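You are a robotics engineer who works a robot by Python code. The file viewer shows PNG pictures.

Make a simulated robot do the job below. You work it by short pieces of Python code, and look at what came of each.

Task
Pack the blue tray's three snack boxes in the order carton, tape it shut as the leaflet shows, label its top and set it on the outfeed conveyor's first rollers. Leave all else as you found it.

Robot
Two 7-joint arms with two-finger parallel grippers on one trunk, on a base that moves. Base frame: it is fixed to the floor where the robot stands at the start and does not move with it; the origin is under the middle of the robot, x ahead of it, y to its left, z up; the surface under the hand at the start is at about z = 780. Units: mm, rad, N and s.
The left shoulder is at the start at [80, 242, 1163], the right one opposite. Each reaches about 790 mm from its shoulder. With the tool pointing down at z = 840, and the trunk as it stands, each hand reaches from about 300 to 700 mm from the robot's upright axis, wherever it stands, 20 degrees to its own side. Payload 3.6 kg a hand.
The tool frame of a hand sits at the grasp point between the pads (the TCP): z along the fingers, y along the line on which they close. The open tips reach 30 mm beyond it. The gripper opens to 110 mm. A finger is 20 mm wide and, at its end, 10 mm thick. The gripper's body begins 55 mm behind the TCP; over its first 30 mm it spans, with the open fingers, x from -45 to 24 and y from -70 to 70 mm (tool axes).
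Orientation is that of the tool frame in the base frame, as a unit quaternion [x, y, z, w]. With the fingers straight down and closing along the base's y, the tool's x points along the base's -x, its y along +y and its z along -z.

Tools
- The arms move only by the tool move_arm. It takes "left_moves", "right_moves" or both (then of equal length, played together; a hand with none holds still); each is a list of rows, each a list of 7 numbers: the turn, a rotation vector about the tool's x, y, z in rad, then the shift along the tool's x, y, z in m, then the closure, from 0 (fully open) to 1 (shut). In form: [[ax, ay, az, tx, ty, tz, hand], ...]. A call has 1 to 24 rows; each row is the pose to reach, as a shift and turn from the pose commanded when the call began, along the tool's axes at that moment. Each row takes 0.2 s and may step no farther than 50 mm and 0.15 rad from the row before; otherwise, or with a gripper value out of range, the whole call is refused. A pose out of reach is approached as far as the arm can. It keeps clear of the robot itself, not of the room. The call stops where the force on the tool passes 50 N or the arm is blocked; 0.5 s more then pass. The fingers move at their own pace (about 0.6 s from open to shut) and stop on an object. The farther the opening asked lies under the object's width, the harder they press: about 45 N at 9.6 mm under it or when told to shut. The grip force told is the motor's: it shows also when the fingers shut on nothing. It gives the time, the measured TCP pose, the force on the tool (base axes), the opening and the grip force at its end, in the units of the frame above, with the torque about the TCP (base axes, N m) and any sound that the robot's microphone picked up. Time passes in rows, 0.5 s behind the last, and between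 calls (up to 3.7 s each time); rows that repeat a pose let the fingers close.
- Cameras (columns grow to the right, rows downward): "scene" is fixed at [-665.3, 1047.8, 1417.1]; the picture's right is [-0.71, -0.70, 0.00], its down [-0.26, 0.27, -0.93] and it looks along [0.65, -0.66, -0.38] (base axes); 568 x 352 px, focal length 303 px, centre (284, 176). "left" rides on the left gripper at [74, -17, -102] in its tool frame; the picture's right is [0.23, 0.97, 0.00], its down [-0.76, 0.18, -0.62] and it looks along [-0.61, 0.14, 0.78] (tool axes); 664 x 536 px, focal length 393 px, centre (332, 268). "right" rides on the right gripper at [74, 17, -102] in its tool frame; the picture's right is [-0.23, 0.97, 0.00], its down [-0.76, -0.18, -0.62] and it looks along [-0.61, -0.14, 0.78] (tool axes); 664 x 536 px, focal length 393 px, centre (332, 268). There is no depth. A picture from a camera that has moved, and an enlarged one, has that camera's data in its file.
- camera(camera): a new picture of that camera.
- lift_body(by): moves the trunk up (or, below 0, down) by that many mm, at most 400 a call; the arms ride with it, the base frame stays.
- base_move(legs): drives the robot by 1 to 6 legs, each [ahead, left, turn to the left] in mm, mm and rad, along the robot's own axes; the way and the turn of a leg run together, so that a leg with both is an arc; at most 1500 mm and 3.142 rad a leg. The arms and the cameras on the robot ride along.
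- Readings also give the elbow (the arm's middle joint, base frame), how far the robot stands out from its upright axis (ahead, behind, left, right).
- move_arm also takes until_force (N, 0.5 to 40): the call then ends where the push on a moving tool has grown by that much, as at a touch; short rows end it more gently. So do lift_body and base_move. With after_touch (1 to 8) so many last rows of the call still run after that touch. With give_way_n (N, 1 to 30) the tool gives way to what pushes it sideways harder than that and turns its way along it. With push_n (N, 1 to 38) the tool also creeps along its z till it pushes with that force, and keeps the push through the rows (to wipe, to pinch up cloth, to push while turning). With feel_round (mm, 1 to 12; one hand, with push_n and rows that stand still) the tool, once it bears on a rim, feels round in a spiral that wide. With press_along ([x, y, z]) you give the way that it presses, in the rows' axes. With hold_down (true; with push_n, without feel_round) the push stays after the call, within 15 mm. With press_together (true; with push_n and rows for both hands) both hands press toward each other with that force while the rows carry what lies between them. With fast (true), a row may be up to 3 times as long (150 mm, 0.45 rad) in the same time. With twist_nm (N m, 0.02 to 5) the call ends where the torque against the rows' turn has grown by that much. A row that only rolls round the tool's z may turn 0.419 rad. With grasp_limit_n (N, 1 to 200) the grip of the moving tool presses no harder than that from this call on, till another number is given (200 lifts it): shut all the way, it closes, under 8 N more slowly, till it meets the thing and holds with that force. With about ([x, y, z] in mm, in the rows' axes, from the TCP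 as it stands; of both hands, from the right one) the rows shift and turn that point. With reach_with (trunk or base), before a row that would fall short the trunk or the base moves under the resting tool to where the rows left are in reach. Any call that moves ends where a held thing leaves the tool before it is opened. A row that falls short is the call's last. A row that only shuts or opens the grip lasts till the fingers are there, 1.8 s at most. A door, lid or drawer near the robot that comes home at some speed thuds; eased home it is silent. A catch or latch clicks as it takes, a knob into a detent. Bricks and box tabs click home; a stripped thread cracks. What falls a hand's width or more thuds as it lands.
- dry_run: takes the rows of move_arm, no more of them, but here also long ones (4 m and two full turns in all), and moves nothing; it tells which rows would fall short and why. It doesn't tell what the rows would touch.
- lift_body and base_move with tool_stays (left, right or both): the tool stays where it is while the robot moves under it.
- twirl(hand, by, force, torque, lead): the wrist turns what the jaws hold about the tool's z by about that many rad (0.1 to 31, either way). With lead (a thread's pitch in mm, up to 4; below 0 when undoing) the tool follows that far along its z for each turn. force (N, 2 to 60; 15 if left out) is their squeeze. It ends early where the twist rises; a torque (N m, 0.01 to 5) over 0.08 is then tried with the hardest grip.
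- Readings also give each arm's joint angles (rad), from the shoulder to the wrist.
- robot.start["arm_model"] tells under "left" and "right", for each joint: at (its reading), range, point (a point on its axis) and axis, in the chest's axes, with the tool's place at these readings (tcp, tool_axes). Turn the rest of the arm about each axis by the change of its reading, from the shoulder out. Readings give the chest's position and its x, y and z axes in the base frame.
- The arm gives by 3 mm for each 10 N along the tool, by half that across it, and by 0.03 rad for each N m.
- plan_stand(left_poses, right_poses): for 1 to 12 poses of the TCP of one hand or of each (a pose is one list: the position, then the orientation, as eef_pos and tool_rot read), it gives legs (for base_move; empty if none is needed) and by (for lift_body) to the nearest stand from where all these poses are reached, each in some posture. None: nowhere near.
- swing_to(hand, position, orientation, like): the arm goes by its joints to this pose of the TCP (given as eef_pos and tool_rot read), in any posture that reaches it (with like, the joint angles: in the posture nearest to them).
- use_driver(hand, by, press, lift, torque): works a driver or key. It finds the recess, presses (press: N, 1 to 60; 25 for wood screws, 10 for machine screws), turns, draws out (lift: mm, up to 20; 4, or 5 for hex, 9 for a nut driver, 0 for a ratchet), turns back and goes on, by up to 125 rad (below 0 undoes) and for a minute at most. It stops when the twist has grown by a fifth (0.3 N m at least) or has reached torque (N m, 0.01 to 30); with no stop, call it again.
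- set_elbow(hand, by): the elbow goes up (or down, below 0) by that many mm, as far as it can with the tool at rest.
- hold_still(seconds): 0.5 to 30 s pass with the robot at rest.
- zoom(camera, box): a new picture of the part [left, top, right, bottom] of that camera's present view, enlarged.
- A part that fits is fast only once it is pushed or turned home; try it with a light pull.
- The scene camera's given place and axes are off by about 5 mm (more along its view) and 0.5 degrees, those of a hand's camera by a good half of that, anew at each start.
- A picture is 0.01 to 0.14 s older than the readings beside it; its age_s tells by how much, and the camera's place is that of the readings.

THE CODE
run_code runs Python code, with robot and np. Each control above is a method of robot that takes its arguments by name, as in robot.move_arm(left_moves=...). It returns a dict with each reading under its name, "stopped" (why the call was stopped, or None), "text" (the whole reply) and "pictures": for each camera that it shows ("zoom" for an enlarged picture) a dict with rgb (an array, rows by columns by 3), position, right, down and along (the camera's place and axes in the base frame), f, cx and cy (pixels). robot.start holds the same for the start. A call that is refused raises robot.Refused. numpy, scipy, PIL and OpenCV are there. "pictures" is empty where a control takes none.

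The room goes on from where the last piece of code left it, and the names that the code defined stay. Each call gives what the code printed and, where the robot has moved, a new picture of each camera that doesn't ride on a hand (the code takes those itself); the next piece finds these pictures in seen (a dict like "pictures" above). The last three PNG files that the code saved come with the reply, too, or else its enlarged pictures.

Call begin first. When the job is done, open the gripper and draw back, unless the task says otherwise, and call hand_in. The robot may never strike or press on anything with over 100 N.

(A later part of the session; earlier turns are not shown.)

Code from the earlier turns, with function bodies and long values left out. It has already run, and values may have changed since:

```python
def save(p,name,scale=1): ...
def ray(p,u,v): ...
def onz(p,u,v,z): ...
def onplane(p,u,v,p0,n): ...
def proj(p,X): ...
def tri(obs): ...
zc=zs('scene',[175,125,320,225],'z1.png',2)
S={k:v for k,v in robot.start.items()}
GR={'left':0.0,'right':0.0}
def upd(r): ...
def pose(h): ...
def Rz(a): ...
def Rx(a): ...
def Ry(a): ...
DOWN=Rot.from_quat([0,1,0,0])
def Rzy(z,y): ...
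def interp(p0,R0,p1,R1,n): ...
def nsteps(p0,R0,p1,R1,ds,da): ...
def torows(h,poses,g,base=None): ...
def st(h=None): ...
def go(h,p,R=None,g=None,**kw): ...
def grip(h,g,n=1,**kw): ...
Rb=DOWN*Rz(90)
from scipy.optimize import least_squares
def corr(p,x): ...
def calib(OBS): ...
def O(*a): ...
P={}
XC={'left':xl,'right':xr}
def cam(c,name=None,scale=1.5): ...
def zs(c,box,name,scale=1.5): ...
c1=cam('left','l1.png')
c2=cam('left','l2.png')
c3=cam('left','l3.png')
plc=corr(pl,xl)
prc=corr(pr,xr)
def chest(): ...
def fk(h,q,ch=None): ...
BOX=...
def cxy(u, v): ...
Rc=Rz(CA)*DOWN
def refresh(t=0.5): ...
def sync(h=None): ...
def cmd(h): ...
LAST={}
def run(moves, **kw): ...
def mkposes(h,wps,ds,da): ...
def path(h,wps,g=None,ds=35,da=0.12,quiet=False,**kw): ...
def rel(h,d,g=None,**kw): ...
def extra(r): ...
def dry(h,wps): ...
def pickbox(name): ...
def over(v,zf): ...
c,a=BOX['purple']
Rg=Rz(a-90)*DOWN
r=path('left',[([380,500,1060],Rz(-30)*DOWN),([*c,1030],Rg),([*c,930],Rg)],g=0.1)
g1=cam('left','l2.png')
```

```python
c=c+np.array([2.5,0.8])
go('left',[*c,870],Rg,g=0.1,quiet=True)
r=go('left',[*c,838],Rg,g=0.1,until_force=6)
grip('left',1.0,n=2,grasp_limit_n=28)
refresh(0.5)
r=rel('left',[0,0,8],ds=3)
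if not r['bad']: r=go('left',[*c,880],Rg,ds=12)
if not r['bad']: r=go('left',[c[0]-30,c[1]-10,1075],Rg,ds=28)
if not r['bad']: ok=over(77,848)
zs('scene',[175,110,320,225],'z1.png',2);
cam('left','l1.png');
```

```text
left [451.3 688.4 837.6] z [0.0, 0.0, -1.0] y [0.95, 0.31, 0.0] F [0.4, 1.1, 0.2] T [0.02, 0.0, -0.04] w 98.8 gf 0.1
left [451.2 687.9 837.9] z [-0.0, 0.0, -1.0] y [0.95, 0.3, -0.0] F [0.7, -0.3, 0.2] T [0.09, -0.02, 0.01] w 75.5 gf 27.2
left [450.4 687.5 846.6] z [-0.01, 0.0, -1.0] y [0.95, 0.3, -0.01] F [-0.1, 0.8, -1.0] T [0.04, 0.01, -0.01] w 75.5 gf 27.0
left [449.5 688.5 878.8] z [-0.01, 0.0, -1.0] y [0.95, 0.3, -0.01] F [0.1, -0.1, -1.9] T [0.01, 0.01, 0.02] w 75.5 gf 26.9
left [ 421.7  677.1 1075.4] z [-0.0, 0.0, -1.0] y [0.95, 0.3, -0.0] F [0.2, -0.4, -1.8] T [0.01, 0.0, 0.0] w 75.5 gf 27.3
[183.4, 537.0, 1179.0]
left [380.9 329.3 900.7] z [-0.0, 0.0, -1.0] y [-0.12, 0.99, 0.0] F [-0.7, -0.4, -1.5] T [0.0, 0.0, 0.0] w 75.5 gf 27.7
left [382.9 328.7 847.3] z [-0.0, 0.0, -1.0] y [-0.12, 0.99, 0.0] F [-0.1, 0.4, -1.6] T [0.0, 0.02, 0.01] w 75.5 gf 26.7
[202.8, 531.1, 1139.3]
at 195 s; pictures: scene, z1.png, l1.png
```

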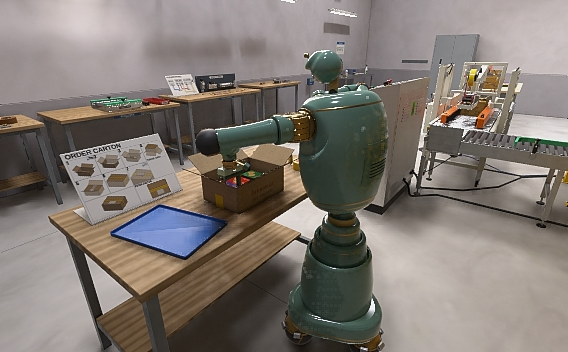

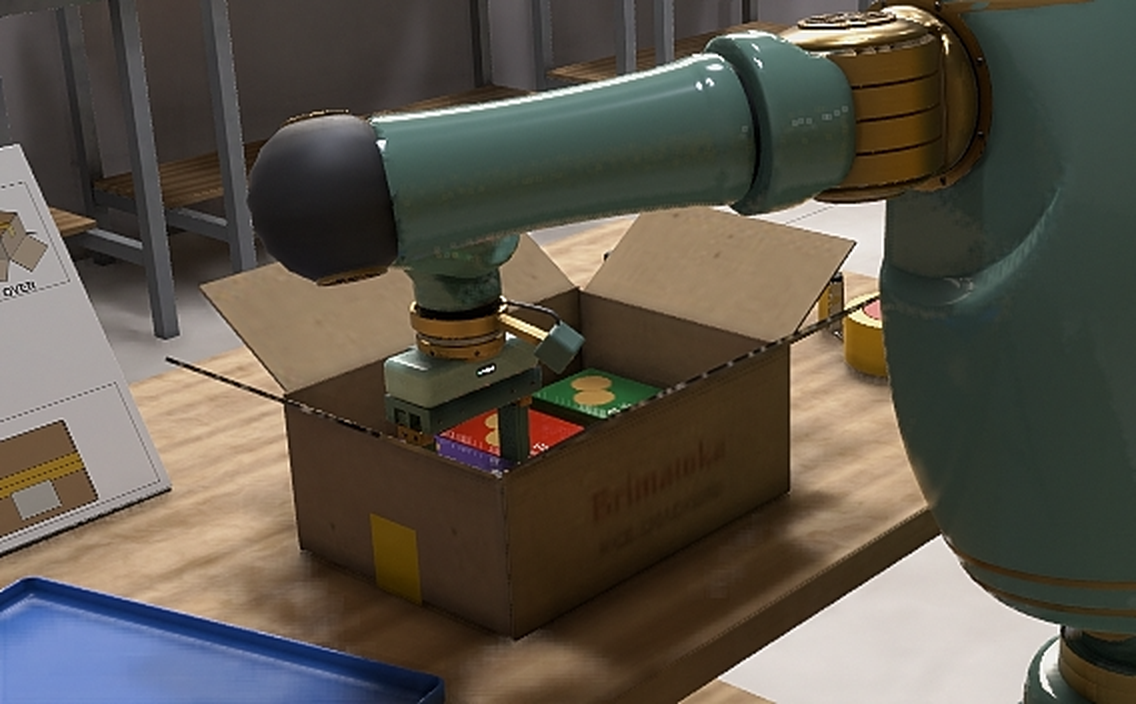

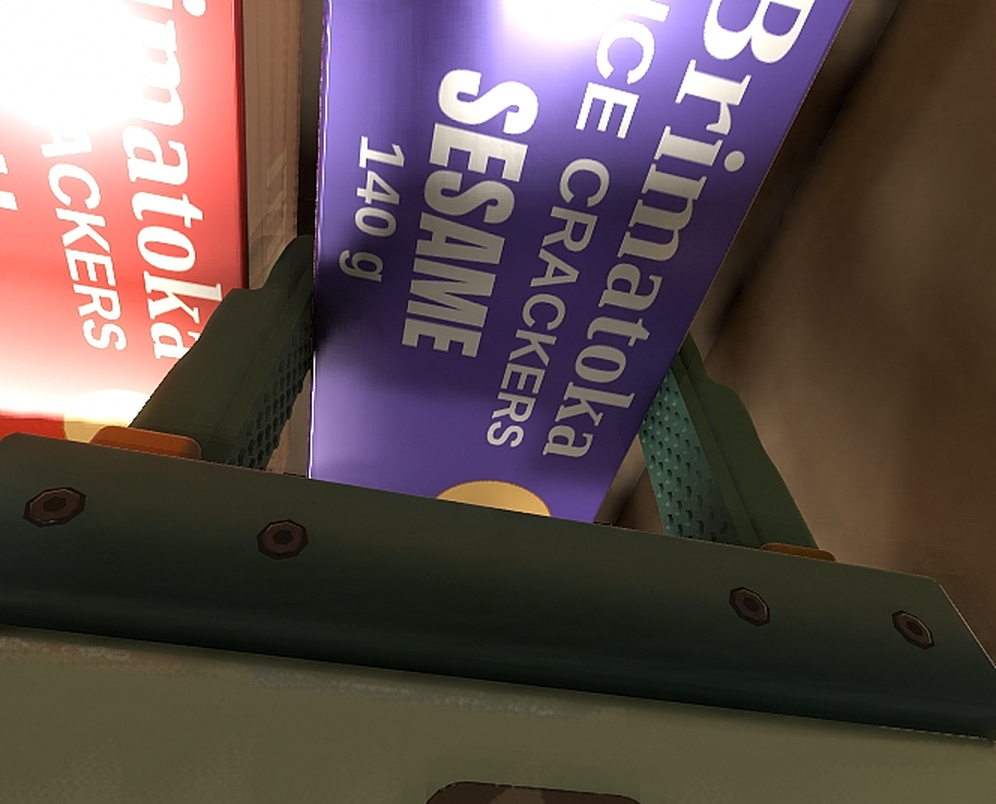

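```python
r=go('left',[*cxy(0,75),832],Rc,until_force=3,ds=2)
grip('left',0.23,n=2)
sync('left')
r=go('left',[*cxy(0,74),880],Rc,ds=15)
r=go('left',[*cxy(-30,20),1100],Rc)
g4=cam('left','l1.png')
zs('scene',[175,110,320,225],'z1.png',2);
```

```text
STOPPED: stopped in row 6 (left hand): the force on the tool changed by as much as was asked; the commanded pose now lies on the row's line, as far along as the tool got
  > stopped in row 6 (left hand): the force on the tool changed by as much as was asked; the commanded pose now lies on the row's line, as far along as the tool got
left [382.7 327.5 841. ] z [-0.0, 0.0, -1.0] y [-0.12, 0.99, 0.0] F [-0.4, 0.1, -1.9] T [-0.01, 0.01, 0.0] w 75.5 gf 27.0
left [383.  327.7 841.5] z [0.0, -0.01, -1.0] y [-0.12, 0.99, -0.01] F [0.2, -0.5, -0.2] T [0.0, 0.0, -0.03] w 84.7 gf 0.1
left [380.7 324.8 880.9] z [-0.0, 0.0, -1.0] y [-0.12, 0.99, 0.0] F [0.5, 0.0, 0.1] T [0.01, 0.01, 0.0] w 84.7 gf 0.0
left [ 356.1  266.4 1097.7] z [-0.0, 0.0, -1.0] y [-0.12, 0.99, 0.0] F [0.2, -0.1, -0.7] T [-0.02, 0.0, 0.0] w 84.7 gf 0.0
at 204 s; pictures: scene, l1.png, z1.png
```

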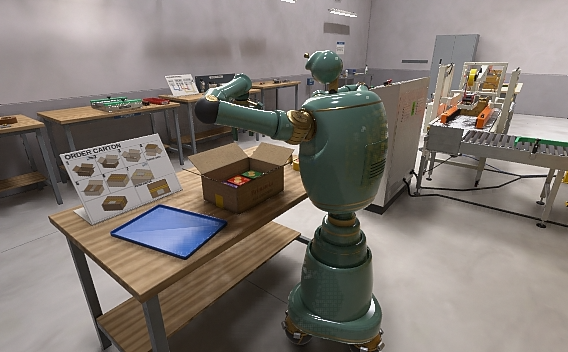

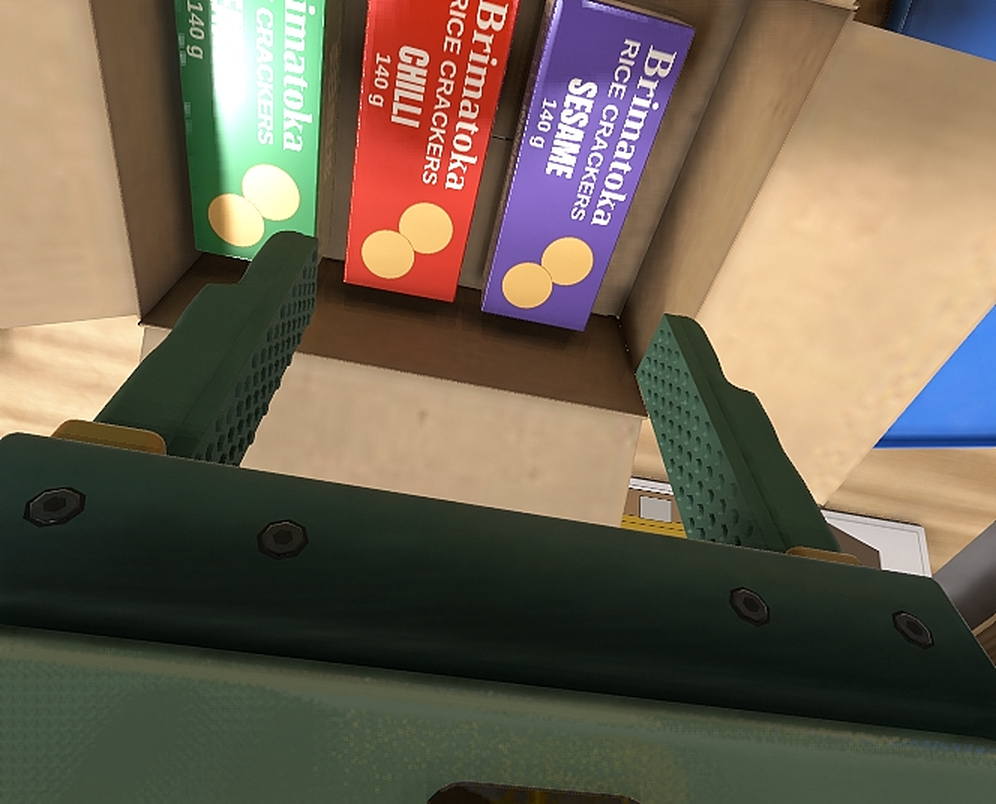

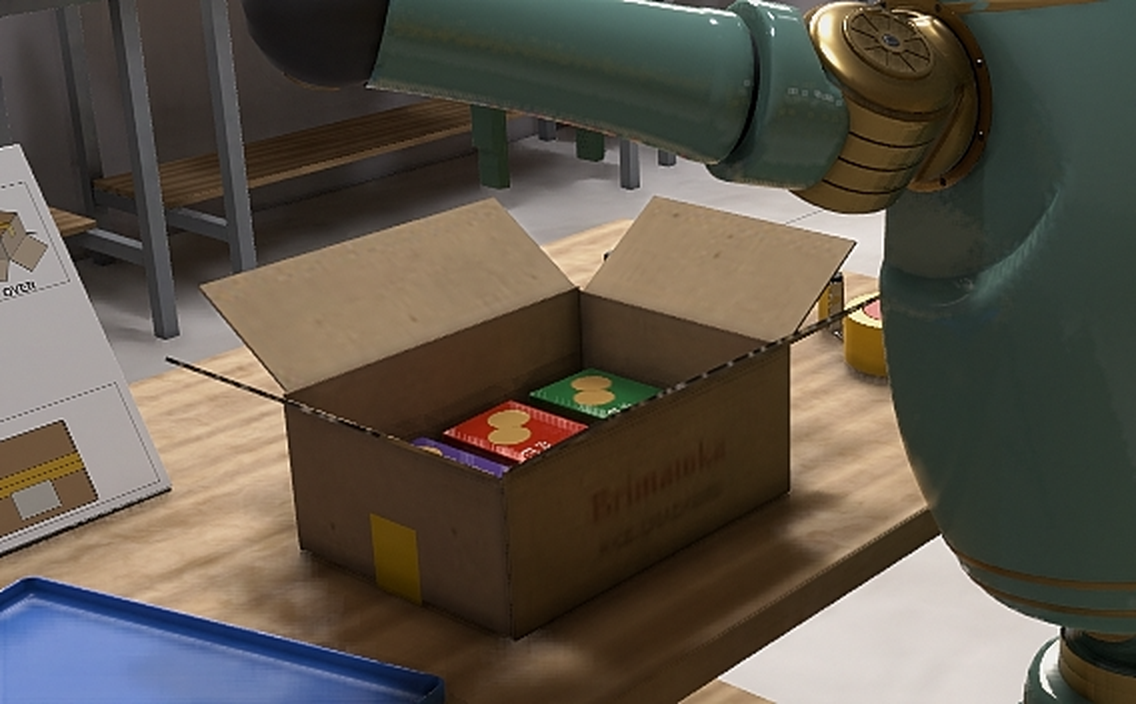

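```python
print('FR',*tri(O((c2,266,380),(c3,248,377),(g4,139,321))+[(prc,484,263)]))
print('FL',*tri(O((c1,707,246),(c3,685,364),(g4,648,415))+[(plc,295,315)]))
print('NL',*tri(O((c1,314,124),(g4,855,8))+[(plc,316,21)]))
# scene calibration: known points in zooms
zt=robot.zoom(camera='scene',box=[100,180,240,270])['pictures']['zoom']
zc2=robot.zoom(camera='scene',box=[175,110,320,225])['pictures']['zoom']
print(zt['f'],zc2['f'],zc2['cx'],zc2['cy'])
pts=[(zt,176/2,320/2,P['pur_fl']),(zt,285/2,355/2,P['pur_nl']),(zt,486/2,160/2,P['pur_fr']),(zt,589/2,187/2,P['pur_nr']),
(zt,349/2,374/2,P['red_fl']),(zt,472/2,408/2,P['red_nl']),(zt,637/2,198/2,P['red_fr']),(zt,752/2,225/2,P['red_nr']),
(zt,536/2,431/2,P['grn_fl']),(zt,674/2,466/2,P['grn_nl']),(zt,796/2,239/2,P['grn_fr']),
(zc,243/2,347/2,[484.4,419.9,904]),(zc,497/2,443/2,[259.9,392.6,905]),(zc,583/2,227/2,[522,109.8,903.7]),(zc,106/2,307/2,[467,515.2,964.4]),(zc,145/2,222/2,[579.8,428.7,965.7])]
def f(x): return np.r_[np.concatenate([(proj(corr(p,x),X)-[u,v]) for p,u,v,X in pts]),x[:3]/5,x[3:]/0.009]
s=least_squares(f,np.zeros(6),x_scale=[1,1,1,.003,.003,.003]);print(s.x[:3],np.degrees(s.x[3:]).tolist());print(f(s.x)[:-6].reshape(-1,2).T)
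XC['scene']=s.x
zcc=corr(zc,s.x)
for n,(u,v) in dict(a=(260,525),b=(505,632),c=(823,459)).items(): print(n,onz(zcc,u/2,v/2,780))
print('Rflap near tip',*tri([(zcc,899/2,172/2),(prc,279,64)]))
```

```text
FR [521.8 109.7 904.2] [0.4 0.4 0.6 0.2]
FL [483.7 420.  904.3] [0.7 1.5 1.2 2. ]
NL [258.8 392.  904.4] [0.7 2.1 2. ]
1183.6 926.3 395.7 202.0
[-4.1  2.8  0.8] [-0.22926637653643717, -0.35565865090708415, -0.17667825093908227]
[[-0.1 -0.3  0.2 -0.7 -0.2  0.8 -1.1 -0.9  0.1  0.4  1.3  0.6 -1.8  1.5  0.4 -0.2]
 [-0.1  2.5 -3.1 -1.5  0.4 -0.3 -1.5 -2.2 -0.4  2.4 -1.7  2.5 -0.9  0.3  0.5  3.5]]
a [488.  420.4 780. ]
b [259.7 393.2 780. ]
c [297.5  85.6 780. ]
Rflap near tip [313.3 -10.3 966.1] [2.9 2.9]
at 206 s; pictures: 153_zoom.png, 154_zoom.png
```

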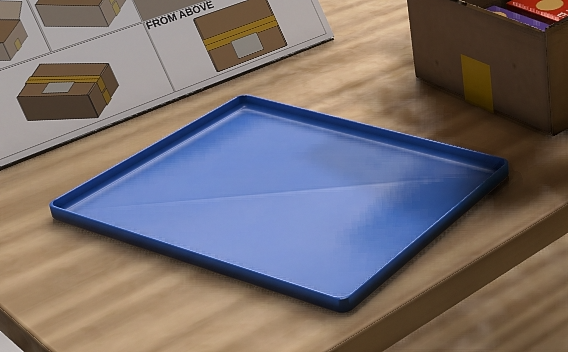

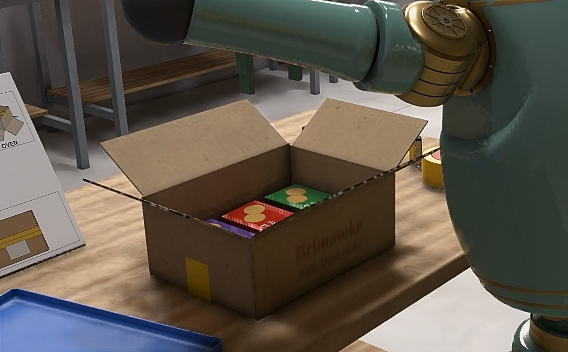

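```python
CC=np.array([390.3,250.9]);CA=7.05;HL=156.3;HW=113.3;ZR=904.
def U(): return Rz(CA).apply([1,0,0])
def V(): return Rz(CA).apply([0,1,0])
Z=np.array([0,0,1.])
def cp(u,v,z): return np.array([*cxy(u,v),z])
def both(wl,wr,gl=None,gr=None,ds=30,da=0.12,quiet=False,**kw):
    gl=GR['left'] if gl is None else gl; gr=GR['right'] if gr is None else gr
    (pl_,Rl),(pr_,Rr)=cmd('left'),cmd('right');A=[];B=[]
    for a,b in zip(wl,wr):
        a=(np.array(a[0],float),a[1] if a[1] is not None else Rl);b=(np.array(b[0],float),b[1] if b[1] is not None else Rr)
        n=max(nsteps(pl_,Rl,*a,ds,da),nsteps(pr_,Rr,*b,ds,da))
        A+=interp(pl_,Rl,*a,n);B+=interp(pr_,Rr,*b,n);(pl_,Rl),(pr_,Rr)=a,b
    while A:
        k=len(A) if len(A)<=24 else 20
        r=run({'left':(A[:k],gl),'right':(B[:k],gr)},**kw);A,B=A[k:],B[k:]
        if r['bad']: break
    if not quiet: st()
    return r
def shortpose(s,al,t=15,out=0):
    i=-s*V();t=np.radians(t);a=np.radians(al)
    f=np.sin(t)*i-np.cos(t)*Z;e=np.cos(t)*i+np.sin(t)*Z
    h=cp(0,s*HL,ZR);d=-np.sin(a)*i+np.cos(a)*Z
    n=-np.cos(a)*i-np.sin(a)*Z
    c=h+113*d+25*f if a>t else h+88*d+2*n
    tcp=c-30*f-10*e-out*i
    if al<-90+np.degrees(t): tcp=tcp+n*20*np.sin(np.radians(-90-al)+t)*0.7
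    return tcp,Rzy(f,U())
pL,RL=shortpose(1,58,out=20);pR,RR=shortpose(-1,58,out=20)
print(pL,pR)
sync()
r=path('right',[([380,-150,1080],Rb),(pR+[0,-20,90],RR)],g=0.5)
r=path('left',[(pL+[0,20,100],RL)],g=0.5)
sync()
r=both([(pL,RL)],[(pR,RR)],until_force=5)
zs('scene',[175,100,320,225],'z1.png',2);cam('left','l1.png');cam('right','r1.png');
```

```text
[355.6 531.8 966.1] [425.  -30.  966.1]
right [ 425.8  -50.  1057.2] z [-0.03, 0.25, -0.97] y [0.99, 0.12, 0.0] F [0.7, -0.4, -0.1] T [-0.01, -0.02, 0.0] w 55.3 gf 0.0
left [ 354.2  553.7 1066.9] z [0.04, -0.26, -0.97] y [0.99, 0.13, 0.01] F [-0.2, 0.2, -0.5] T [0.02, 0.02, 0.02] w 54.6 gf 0.1
left [355. 530. 964.] z [0.03, -0.26, -0.96] y [0.99, 0.13, -0.0] F [-0.2, -0.5, -0.6] T [-0.04, -0.02, 0.02] w 54.6 gf 0.0
right [425.5 -31.  967.2] z [-0.03, 0.26, -0.97] y [0.99, 0.13, -0.0] F [-0.1, 0.0, 0.1] T [0.0, 0.02, -0.07] w 55.3 gf 0.1
at 220 s; pictures: scene, z1.png, l1.png, r1.png
```

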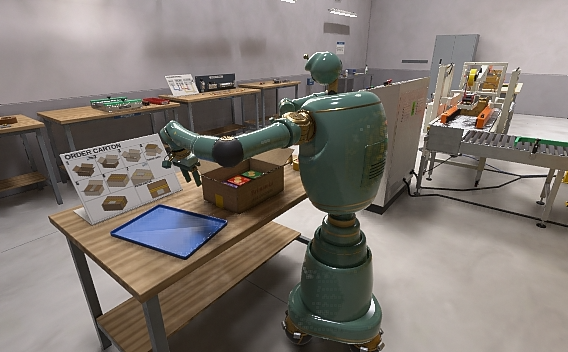

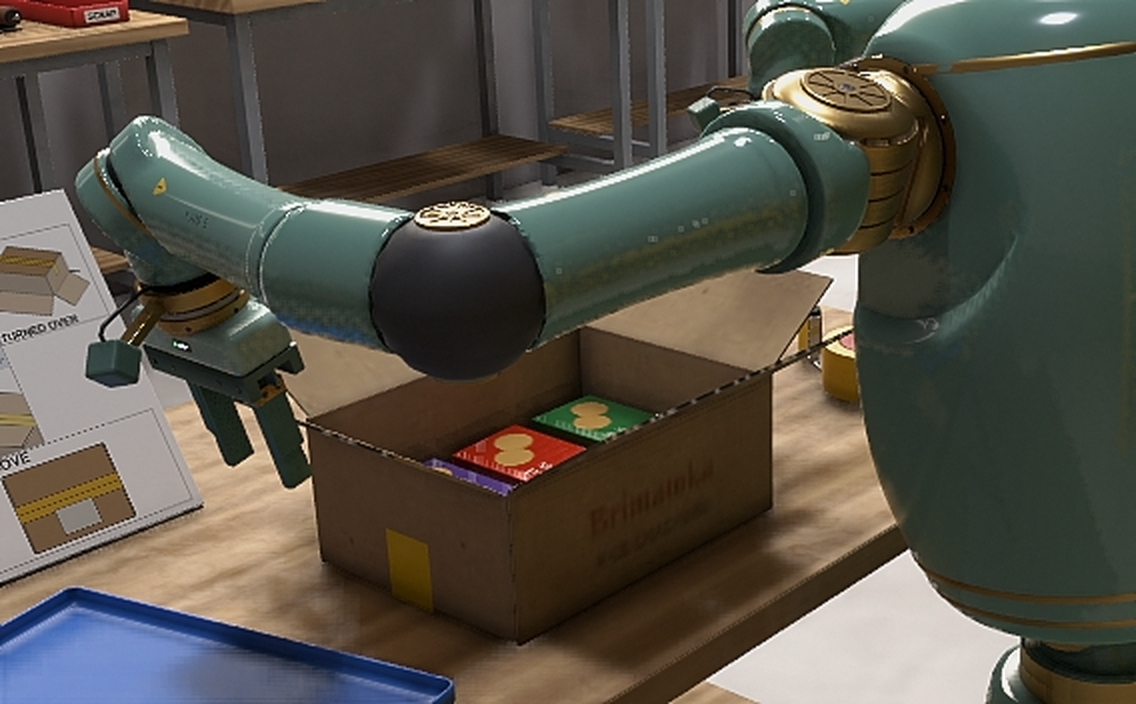

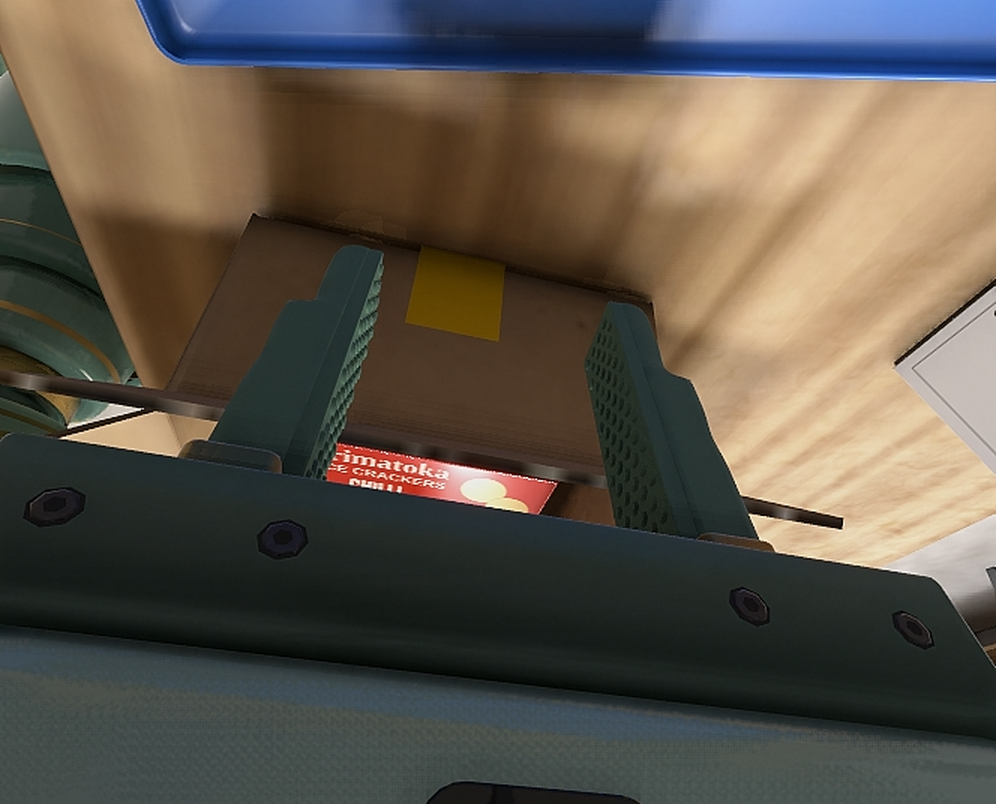

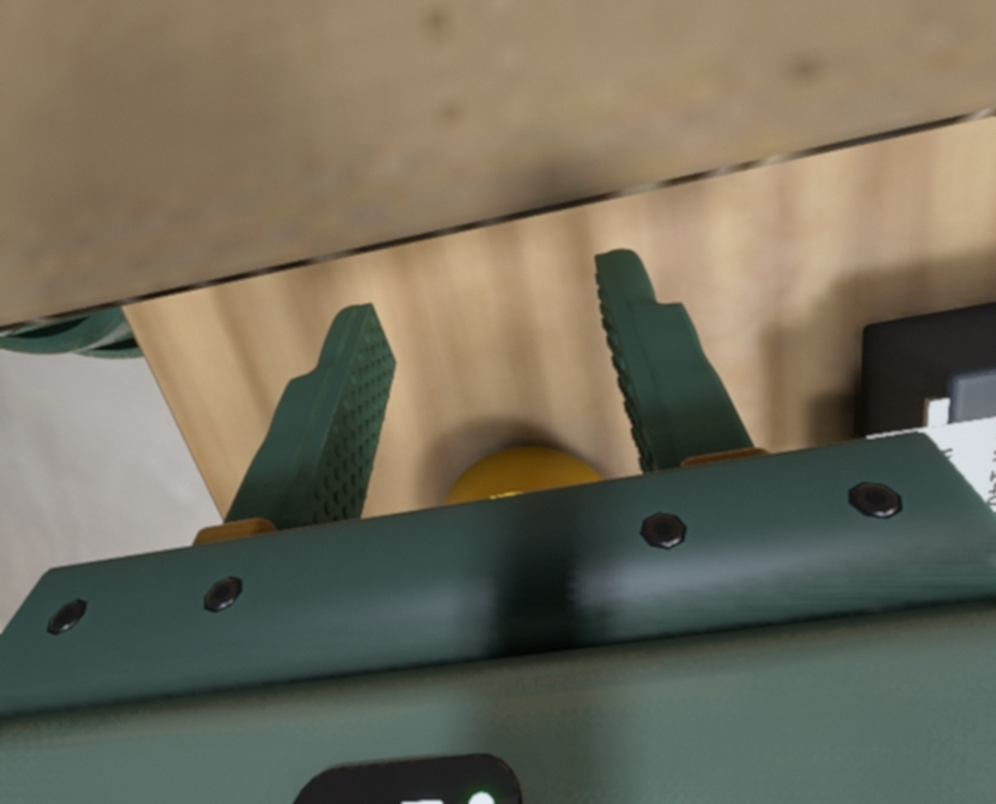

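```python
print(S['left_elbow'],S['right_elbow'])
r=upd(robot.set_elbow(hand='left',by=100));extra(r);sync()
print(S['left_elbow'],S['right_elbow'])
als=[58,50,40,30,20,10,0]
r=both([shortpose(1,a) for a in als],[shortpose(-1,a) for a in als],until_force=8,ds=20)
if not r['bad']:
    als=[-10,-20,-30,-40,-50]
    r=both([shortpose(1,a) for a in als],[shortpose(-1,a) for a in als],until_force=8,ds=20)
refresh(1);st();print(S['left_elbow'],S['right_elbow'])
zs('scene',[175,100,320,225],'z1.png',2);cam('left','l1.png');cam('right','r1.png');
```

```text
[57.7, 555.6, 1139.3] [369.6, -359.7, 1171.1]
[76.6, 545.6, 1239.9] [370.0, -362.3, 1173.4]
left [ 368.9  424.7 1016.5] z [0.03, -0.26, -0.97] y [0.99, 0.12, -0.01] F [-0.3, 1.3, -0.1] T [0.02, 0.03, -0.06] w 54.6 gf 0.0
right [ 409.9   76.1 1017.5] z [-0.03, 0.25, -0.97] y [0.99, 0.12, -0.0] F [0.1, -1.7, 0.6] T [-0.02, -0.01, 0.03] w 55.3 gf 0.1
left [378.  357.2 987.6] z [0.03, -0.26, -0.97] y [0.99, 0.13, -0.01] F [-0.2, 2.8, 1.8] T [0.04, -0.04, 0.01] w 54.6 gf 0.1
right [401.9 143.1 989.5] z [-0.03, 0.25, -0.97] y [0.99, 0.12, -0.0] F [1.1, -1.8, 1.8] T [0.02, 0.0, -0.01] w 55.2 gf 0.1
left [378.  357.2 987.6] z [0.03, -0.26, -0.97] y [0.99, 0.12, -0.0] F [0.6, 1.4, 2.6] T [0.03, 0.0, 0.02] w 54.6 gf 0.1
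right [401.7 143.  989.5] z [-0.03, 0.26, -0.97] y [0.99, 0.12, -0.0] F [1.6, -0.9, 1.3] T [0.02, -0.01, 0.02] w 55.3 gf 0.1
[127.3, 532.0, 1262.0] [392.1, -194.5, 1182.7]
at 237 s; pictures: scene, z1.png, l1.png, r1.png
```

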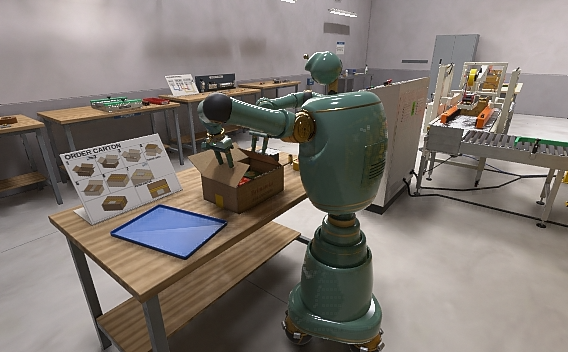

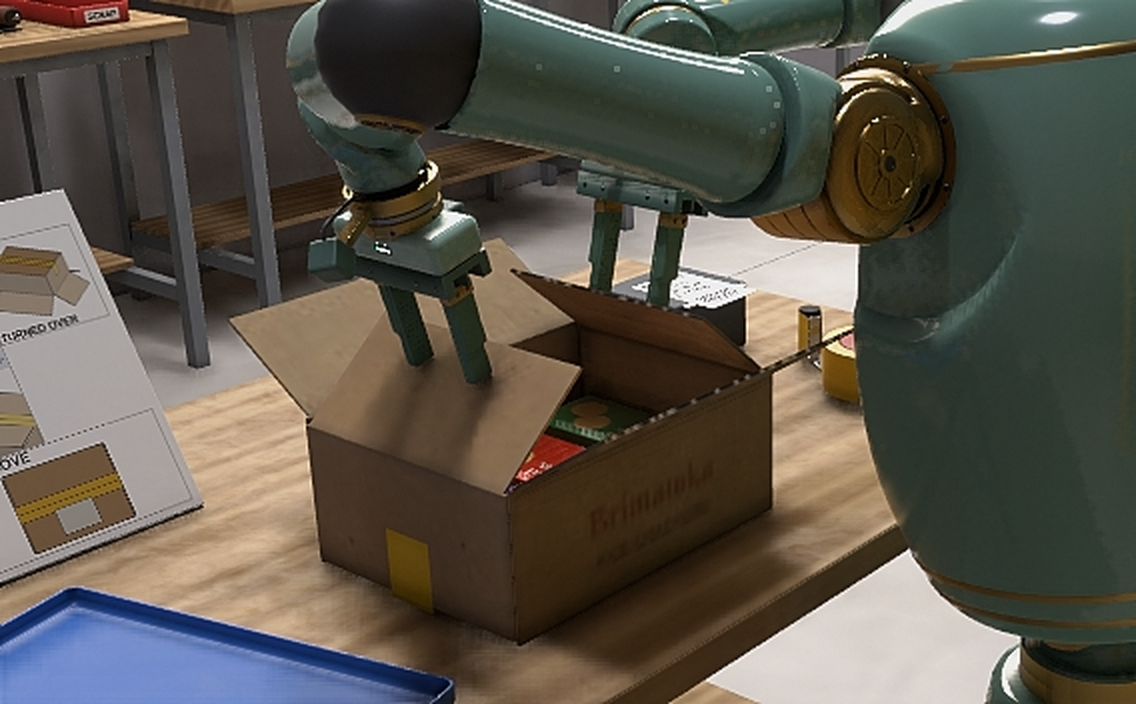

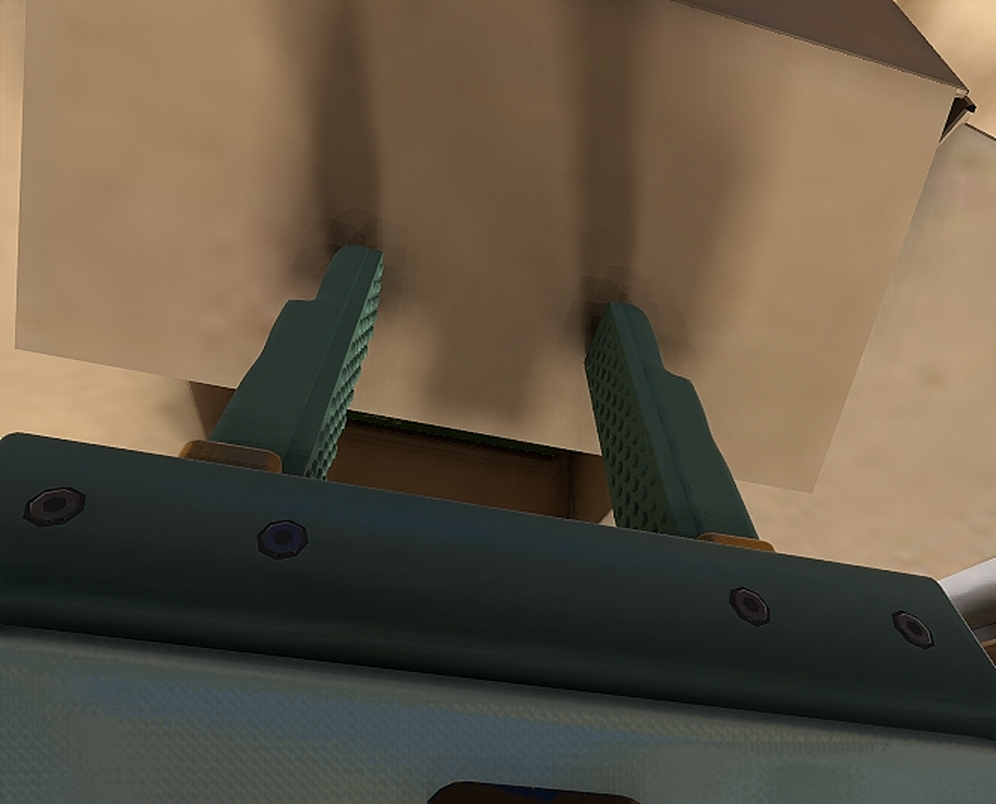

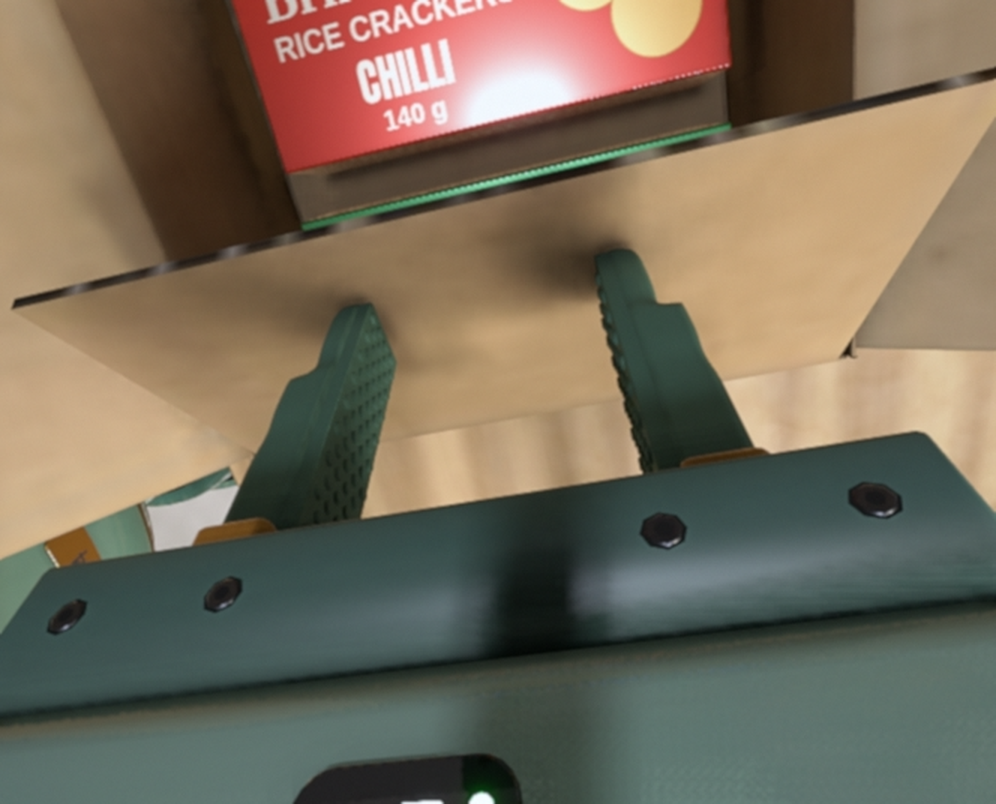

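```python
for als in ([-60,-70,-80,-88],[-94],[-100],[-106]):
    r=both([shortpose(1,a) for a in als],[shortpose(-1,a) for a in als],until_force=6,ds=10,quiet=True)
    refresh(1);print(als[-1]);st()
    if r['bad']: break
print(S['left_elbow'],S['right_elbow'])
zs('scene',[175,100,320,225],'z1.png',2);cam('left','l1.png');cam('right','r1.png');
```

```text
-88
left [380.3 336.4 940.6] z [0.03, -0.26, -0.97] y [0.99, 0.12, -0.0] F [-1.3, -0.2, 3.6] T [-0.03, 0.0, -0.01] w 54.6 gf 0.0
right [399.7 164.4 940.2] z [-0.03, 0.26, -0.97] y [0.99, 0.12, -0.0] F [0.9, -0.9, 3.7] T [-0.06, -0.04, 0.0] w 55.3 gf 0.1
-94
left [379.8 335.7 931.9] z [0.03, -0.26, -0.97] y [0.99, 0.12, -0.0] F [0.0, 1.4, 3.3] T [0.02, 0.01, -0.02] w 54.6 gf 0.2
right [398.6 166.2 931.5] z [-0.03, 0.26, -0.97] y [0.99, 0.12, 0.0] F [-0.7, -0.2, 2.7] T [-0.01, -0.03, -0.01] w 55.3 gf 0.2
-100
left [379.4 336.9 924.8] z [0.03, -0.26, -0.97] y [0.99, 0.12, 0.0] F [-0.5, 0.8, 2.5] T [0.08, -0.01, 0.0] w 54.6 gf 0.0
right [399.  165.3 926.1] z [-0.03, 0.26, -0.97] y [0.99, 0.12, 0.0] F [0.0, -1.1, 3.2] T [-0.06, -0.05, -0.02] w 55.3 gf 0.1
-106
left [380.3 336.3 915.8] z [0.03, -0.26, -0.97] y [0.99, 0.12, -0.0] F [0.7, 0.0, 2.2] T [-0.01, -0.05, -0.01] w 54.6 gf 0.1
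right [400.  166.1 915.7] z [-0.03, 0.26, -0.97] y [0.99, 0.12, 0.0] F [0.1, 0.1, 2.9] T [-0.03, -0.06, 0.0] w 55.3 gf 0.1
[164.2, 529.5, 1241.7] [386.6, -169.6, 1140.2]
at 249 s; pictures: scene, z1.png, l1.png, r1.png
```

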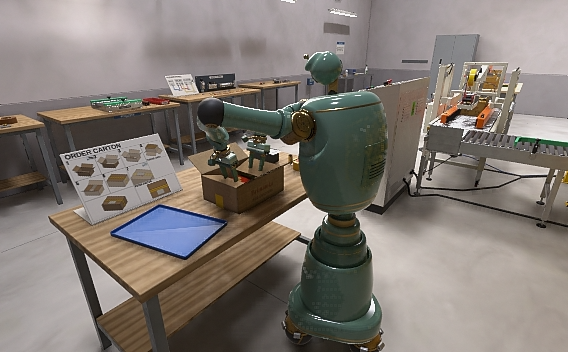

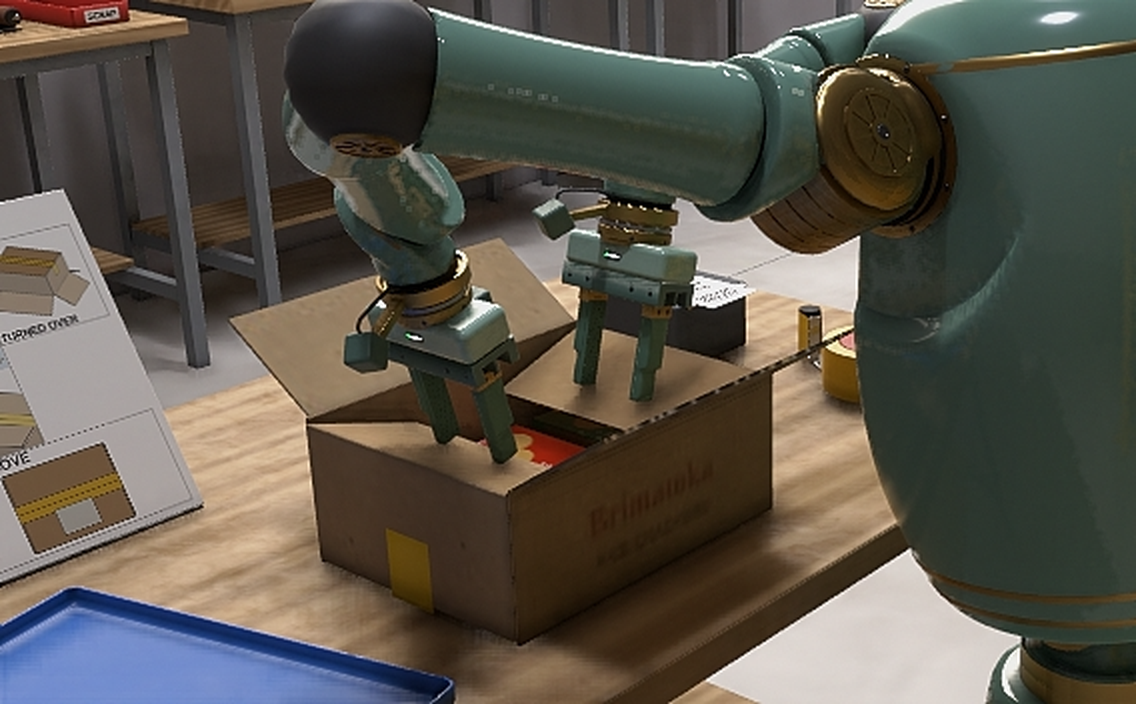

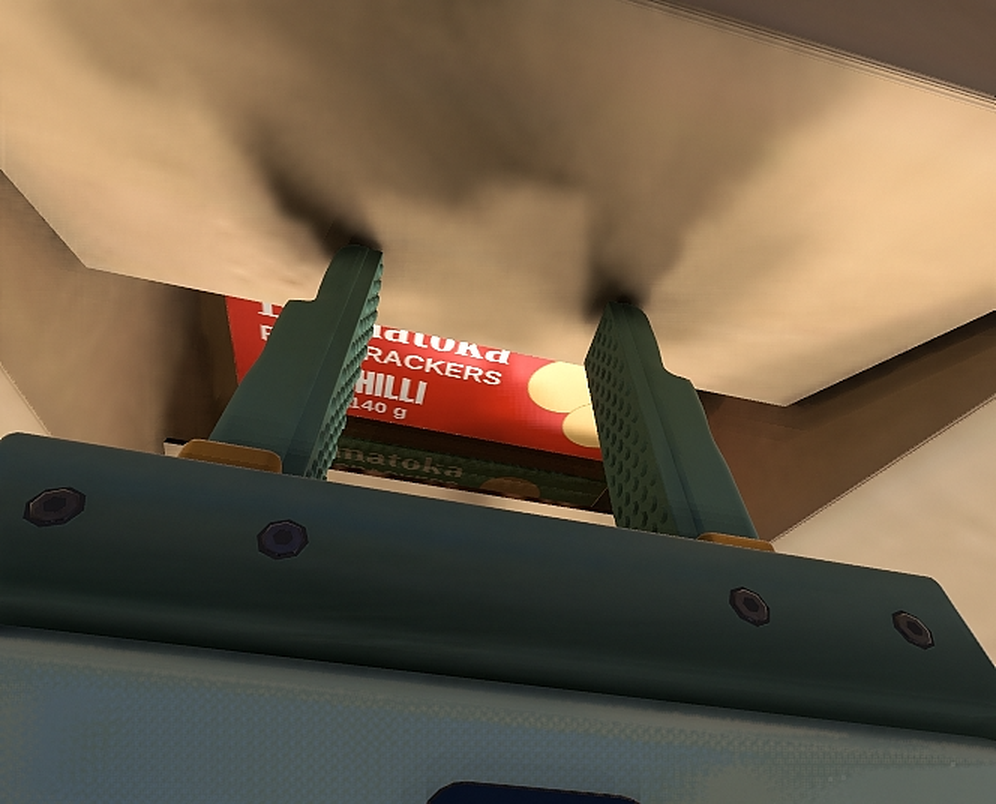

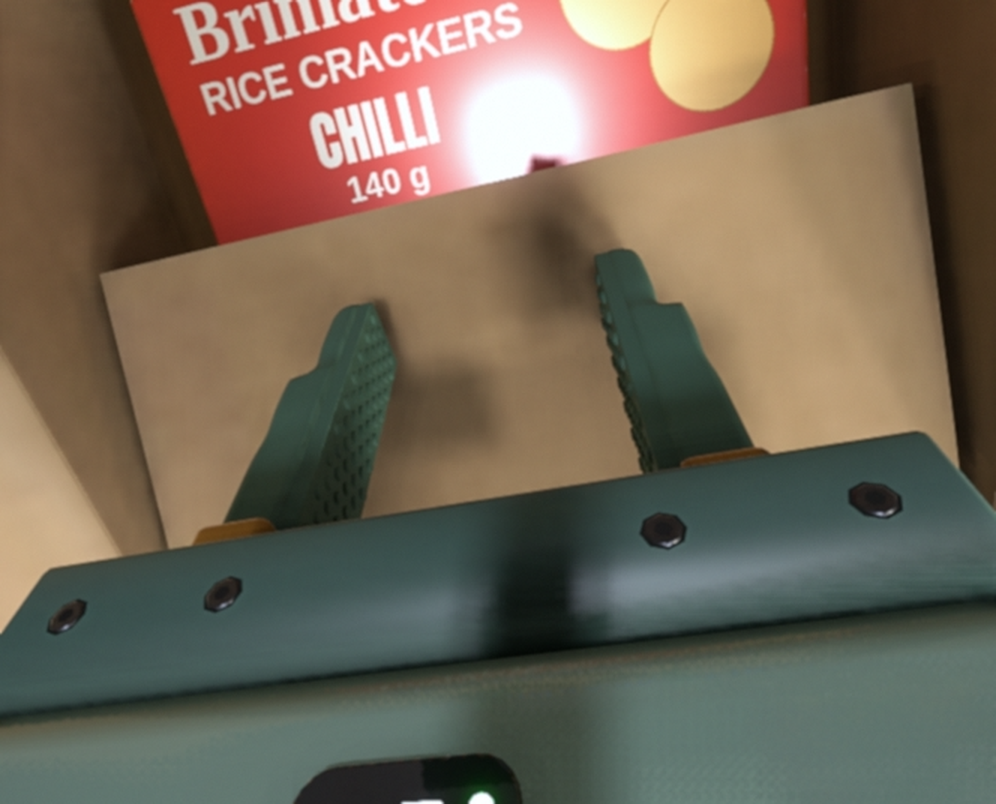

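```python
als=[-112,-118]
r=both([shortpose(1,a) for a in als],[shortpose(-1,a) for a in als],until_force=4,ds=10)
refresh(4);st()
for als in ([-105,-90],[-75],[-60],[-45]):
    r=both([shortpose(1,a) for a in als],[shortpose(-1,a) for a in als],ds=8,quiet=True)
    refresh(1);print(als[-1],S['left_contact_force'],S['right_contact_force'])
zs('scene',[175,100,320,225],'z1.png',2);
print(LAST['r']['text'])
```

```text
left [379.3 341.9 901. ] z [0.03, -0.26, -0.97] y [0.99, 0.12, -0.0] F [-0.2, -0.1, 2.1] T [-0.01, 0.04, -0.02] w 54.6 gf 0.0
right [401.3 161.3 900.1] z [-0.03, 0.26, -0.97] y [0.99, 0.12, 0.0] F [0.1, -0.4, 3.4] T [-0.01, -0.03, 0.02] w 55.3 gf 0.1
left [379.3 342.  900.8] z [0.03, -0.26, -0.97] y [0.99, 0.12, -0.0] F [-0.4, -0.9, 3.1] T [0.01, 0.02, 0.02] w 54.6 gf 0.1
right [401.3 161.4 900. ] z [-0.03, 0.26, -0.97] y [0.99, 0.12, 0.0] F [-0.4, -0.7, 2.3] T [0.03, -0.04, -0.02] w 55.3 gf 0.0
-90 [0.0, 0.7, 1.0] [-0.4, 0.5, 0.4]
-75 [-0.2, -0.6, -0.5] [0.8, -0.8, 0.1]
-60 [0.1, -0.2, -0.2] [-0.5, 0.0, 0.3]
-45 [0.0, -0.2, -0.8] [0.4, -0.5, 0.2]
clock: 264.5
left_eef_pos: [377.3, 362.5, 993.5]
left_tool_rot: [0.656, 0.743, -0.087, 0.098]
left_contact_force: [0.2, -0.3, -0.1]
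left_ft_torque: [0.01, 0.02, -0.03]
left_grip_width: 54.6
left_grasp_force: 0.1
left_joint angles: [0.091, 1.936, -0.054, 2.162, 2.393, -1.292, -0.614]
left_elbow: [120.5, 531.4, 1263.9]
right_eef_pos: [403.2, 139.2, 994.6]
right_tool_rot: [0.658, 0.742, 0.087, -0.098]
right_contact_force: [-0.4, 0.4, 0.3]
right_ft_torque: [-0.01, 0.0, 0.01]
right_grip_width: 55.3
right_grasp_force: 0.2
right_joint angles: [1.866, -0.049, -1.621, 1.567, -1.861, 1.489, -0.518]
right_elbow: [393.4, -198.7, 1192.0]
left joints allow a turn about the tool's z of: [2.618, -4.189]
right joints allow a turn about the tool's z of: [4.014, -2.443]
trunk travel left (down, up): [-270.0, 493.0]
robot x, y, heading: [0.1, 2.2, -0.003]
stands out: [469.0, 272.0, 610.0, 297.0]
chest position: [62.1, -0.1, 1157.6]
chest axes: [[0.9845, -0.0001, -0.1755], [0.0, 1.0, -0.0002], [0.1755, 0.0002, 0.9845]]
at 266 s; pictures: scene, z1.png
```

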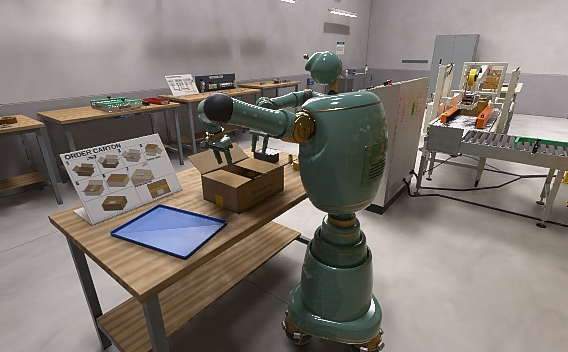

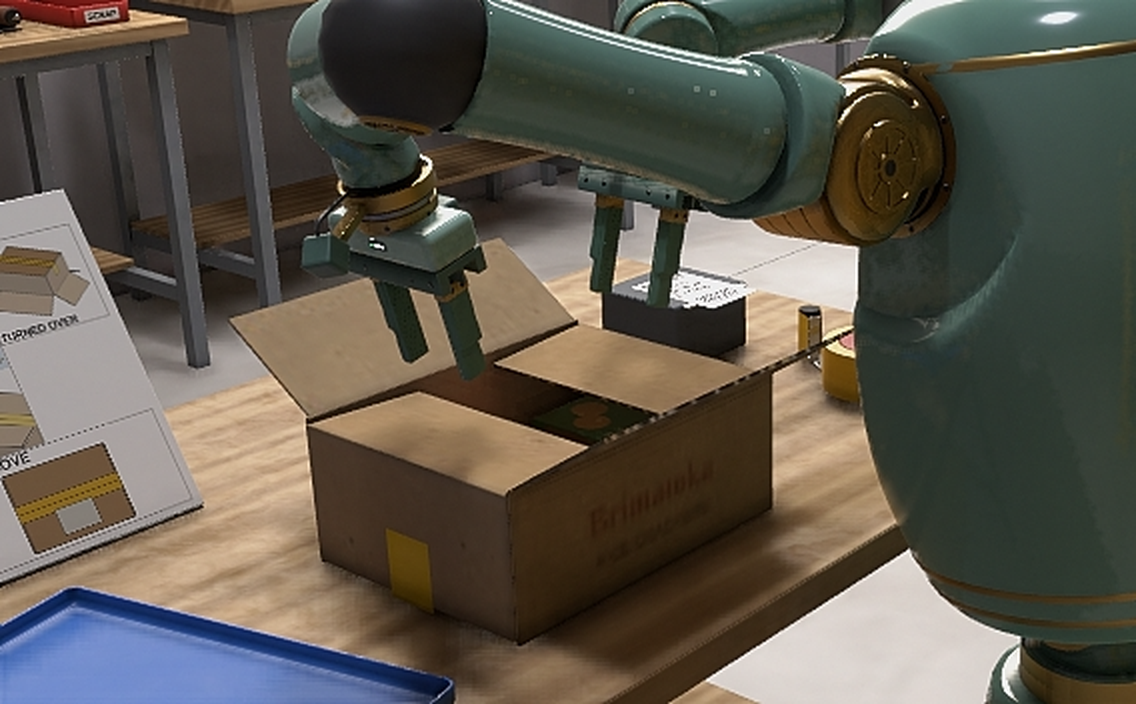

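```python
r=both([(cp(0,190,1080),None)],[(cp(0,-230,1080),None)])
r=path('right',[([360,-200,1040],Rb),([320,-235,950],Rz(10)*Rb)],g=0.0)
sync()
h1=cam('right','r1.png')
r=path('right',[([250,-275,950],Rz(75)*Rb)],g=0.0)
sync()
h2=cam('right','r2.png')
print(S['right_joint angles'],S['right_elbow'])
```

```text
left [ 368.   439.7 1078.8] z [0.03, -0.26, -0.97] y [0.99, 0.12, -0.0] F [0.1, 0.6, -0.2] T [-0.04, 0.02, -0.01] w 54.6 gf 0.2
right [ 415.8   24.7 1079. ] z [-0.03, 0.26, -0.97] y [0.99, 0.12, 0.0] F [0.2, -0.9, -0.2] T [0.01, 0.0, -0.03] w 55.3 gf 0.2
  > right hand out of reach, approached as far as the arm can: row 10 (row 10: joint 4 at its end (1 is at the shoulder); short by 12.0 mm and 0.017 rad)
right [ 325.  -230.3  959.2] z [-0.01, 0.0, -1.0] y [0.99, 0.16, -0.01] F [-0.6, -1.0, -0.6] T [-0.03, 0.0, -0.04] w 110.2 gf 0.1
  > right hand out of reach, approached as far as the arm can: row 1 (row 1: joint 4 at its end (1 is at the shoulder); short by 8.0 mm and 0.087 rad)
right [ 324.8 -231.1  960.3] z [-0.01, 0.0, -1.0] y [0.98, 0.18, -0.01] F [-0.3, 1.2, -0.4] T [0.03, 0.01, -0.01] w 110.2 gf 0.0
[1.993, 1.1, -1.869, 2.506, -2.087, 1.723, -0.892] [247.1, -509.2, 1190.0]
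at 274 s; pictures: scene, r1.png, r2.png
```

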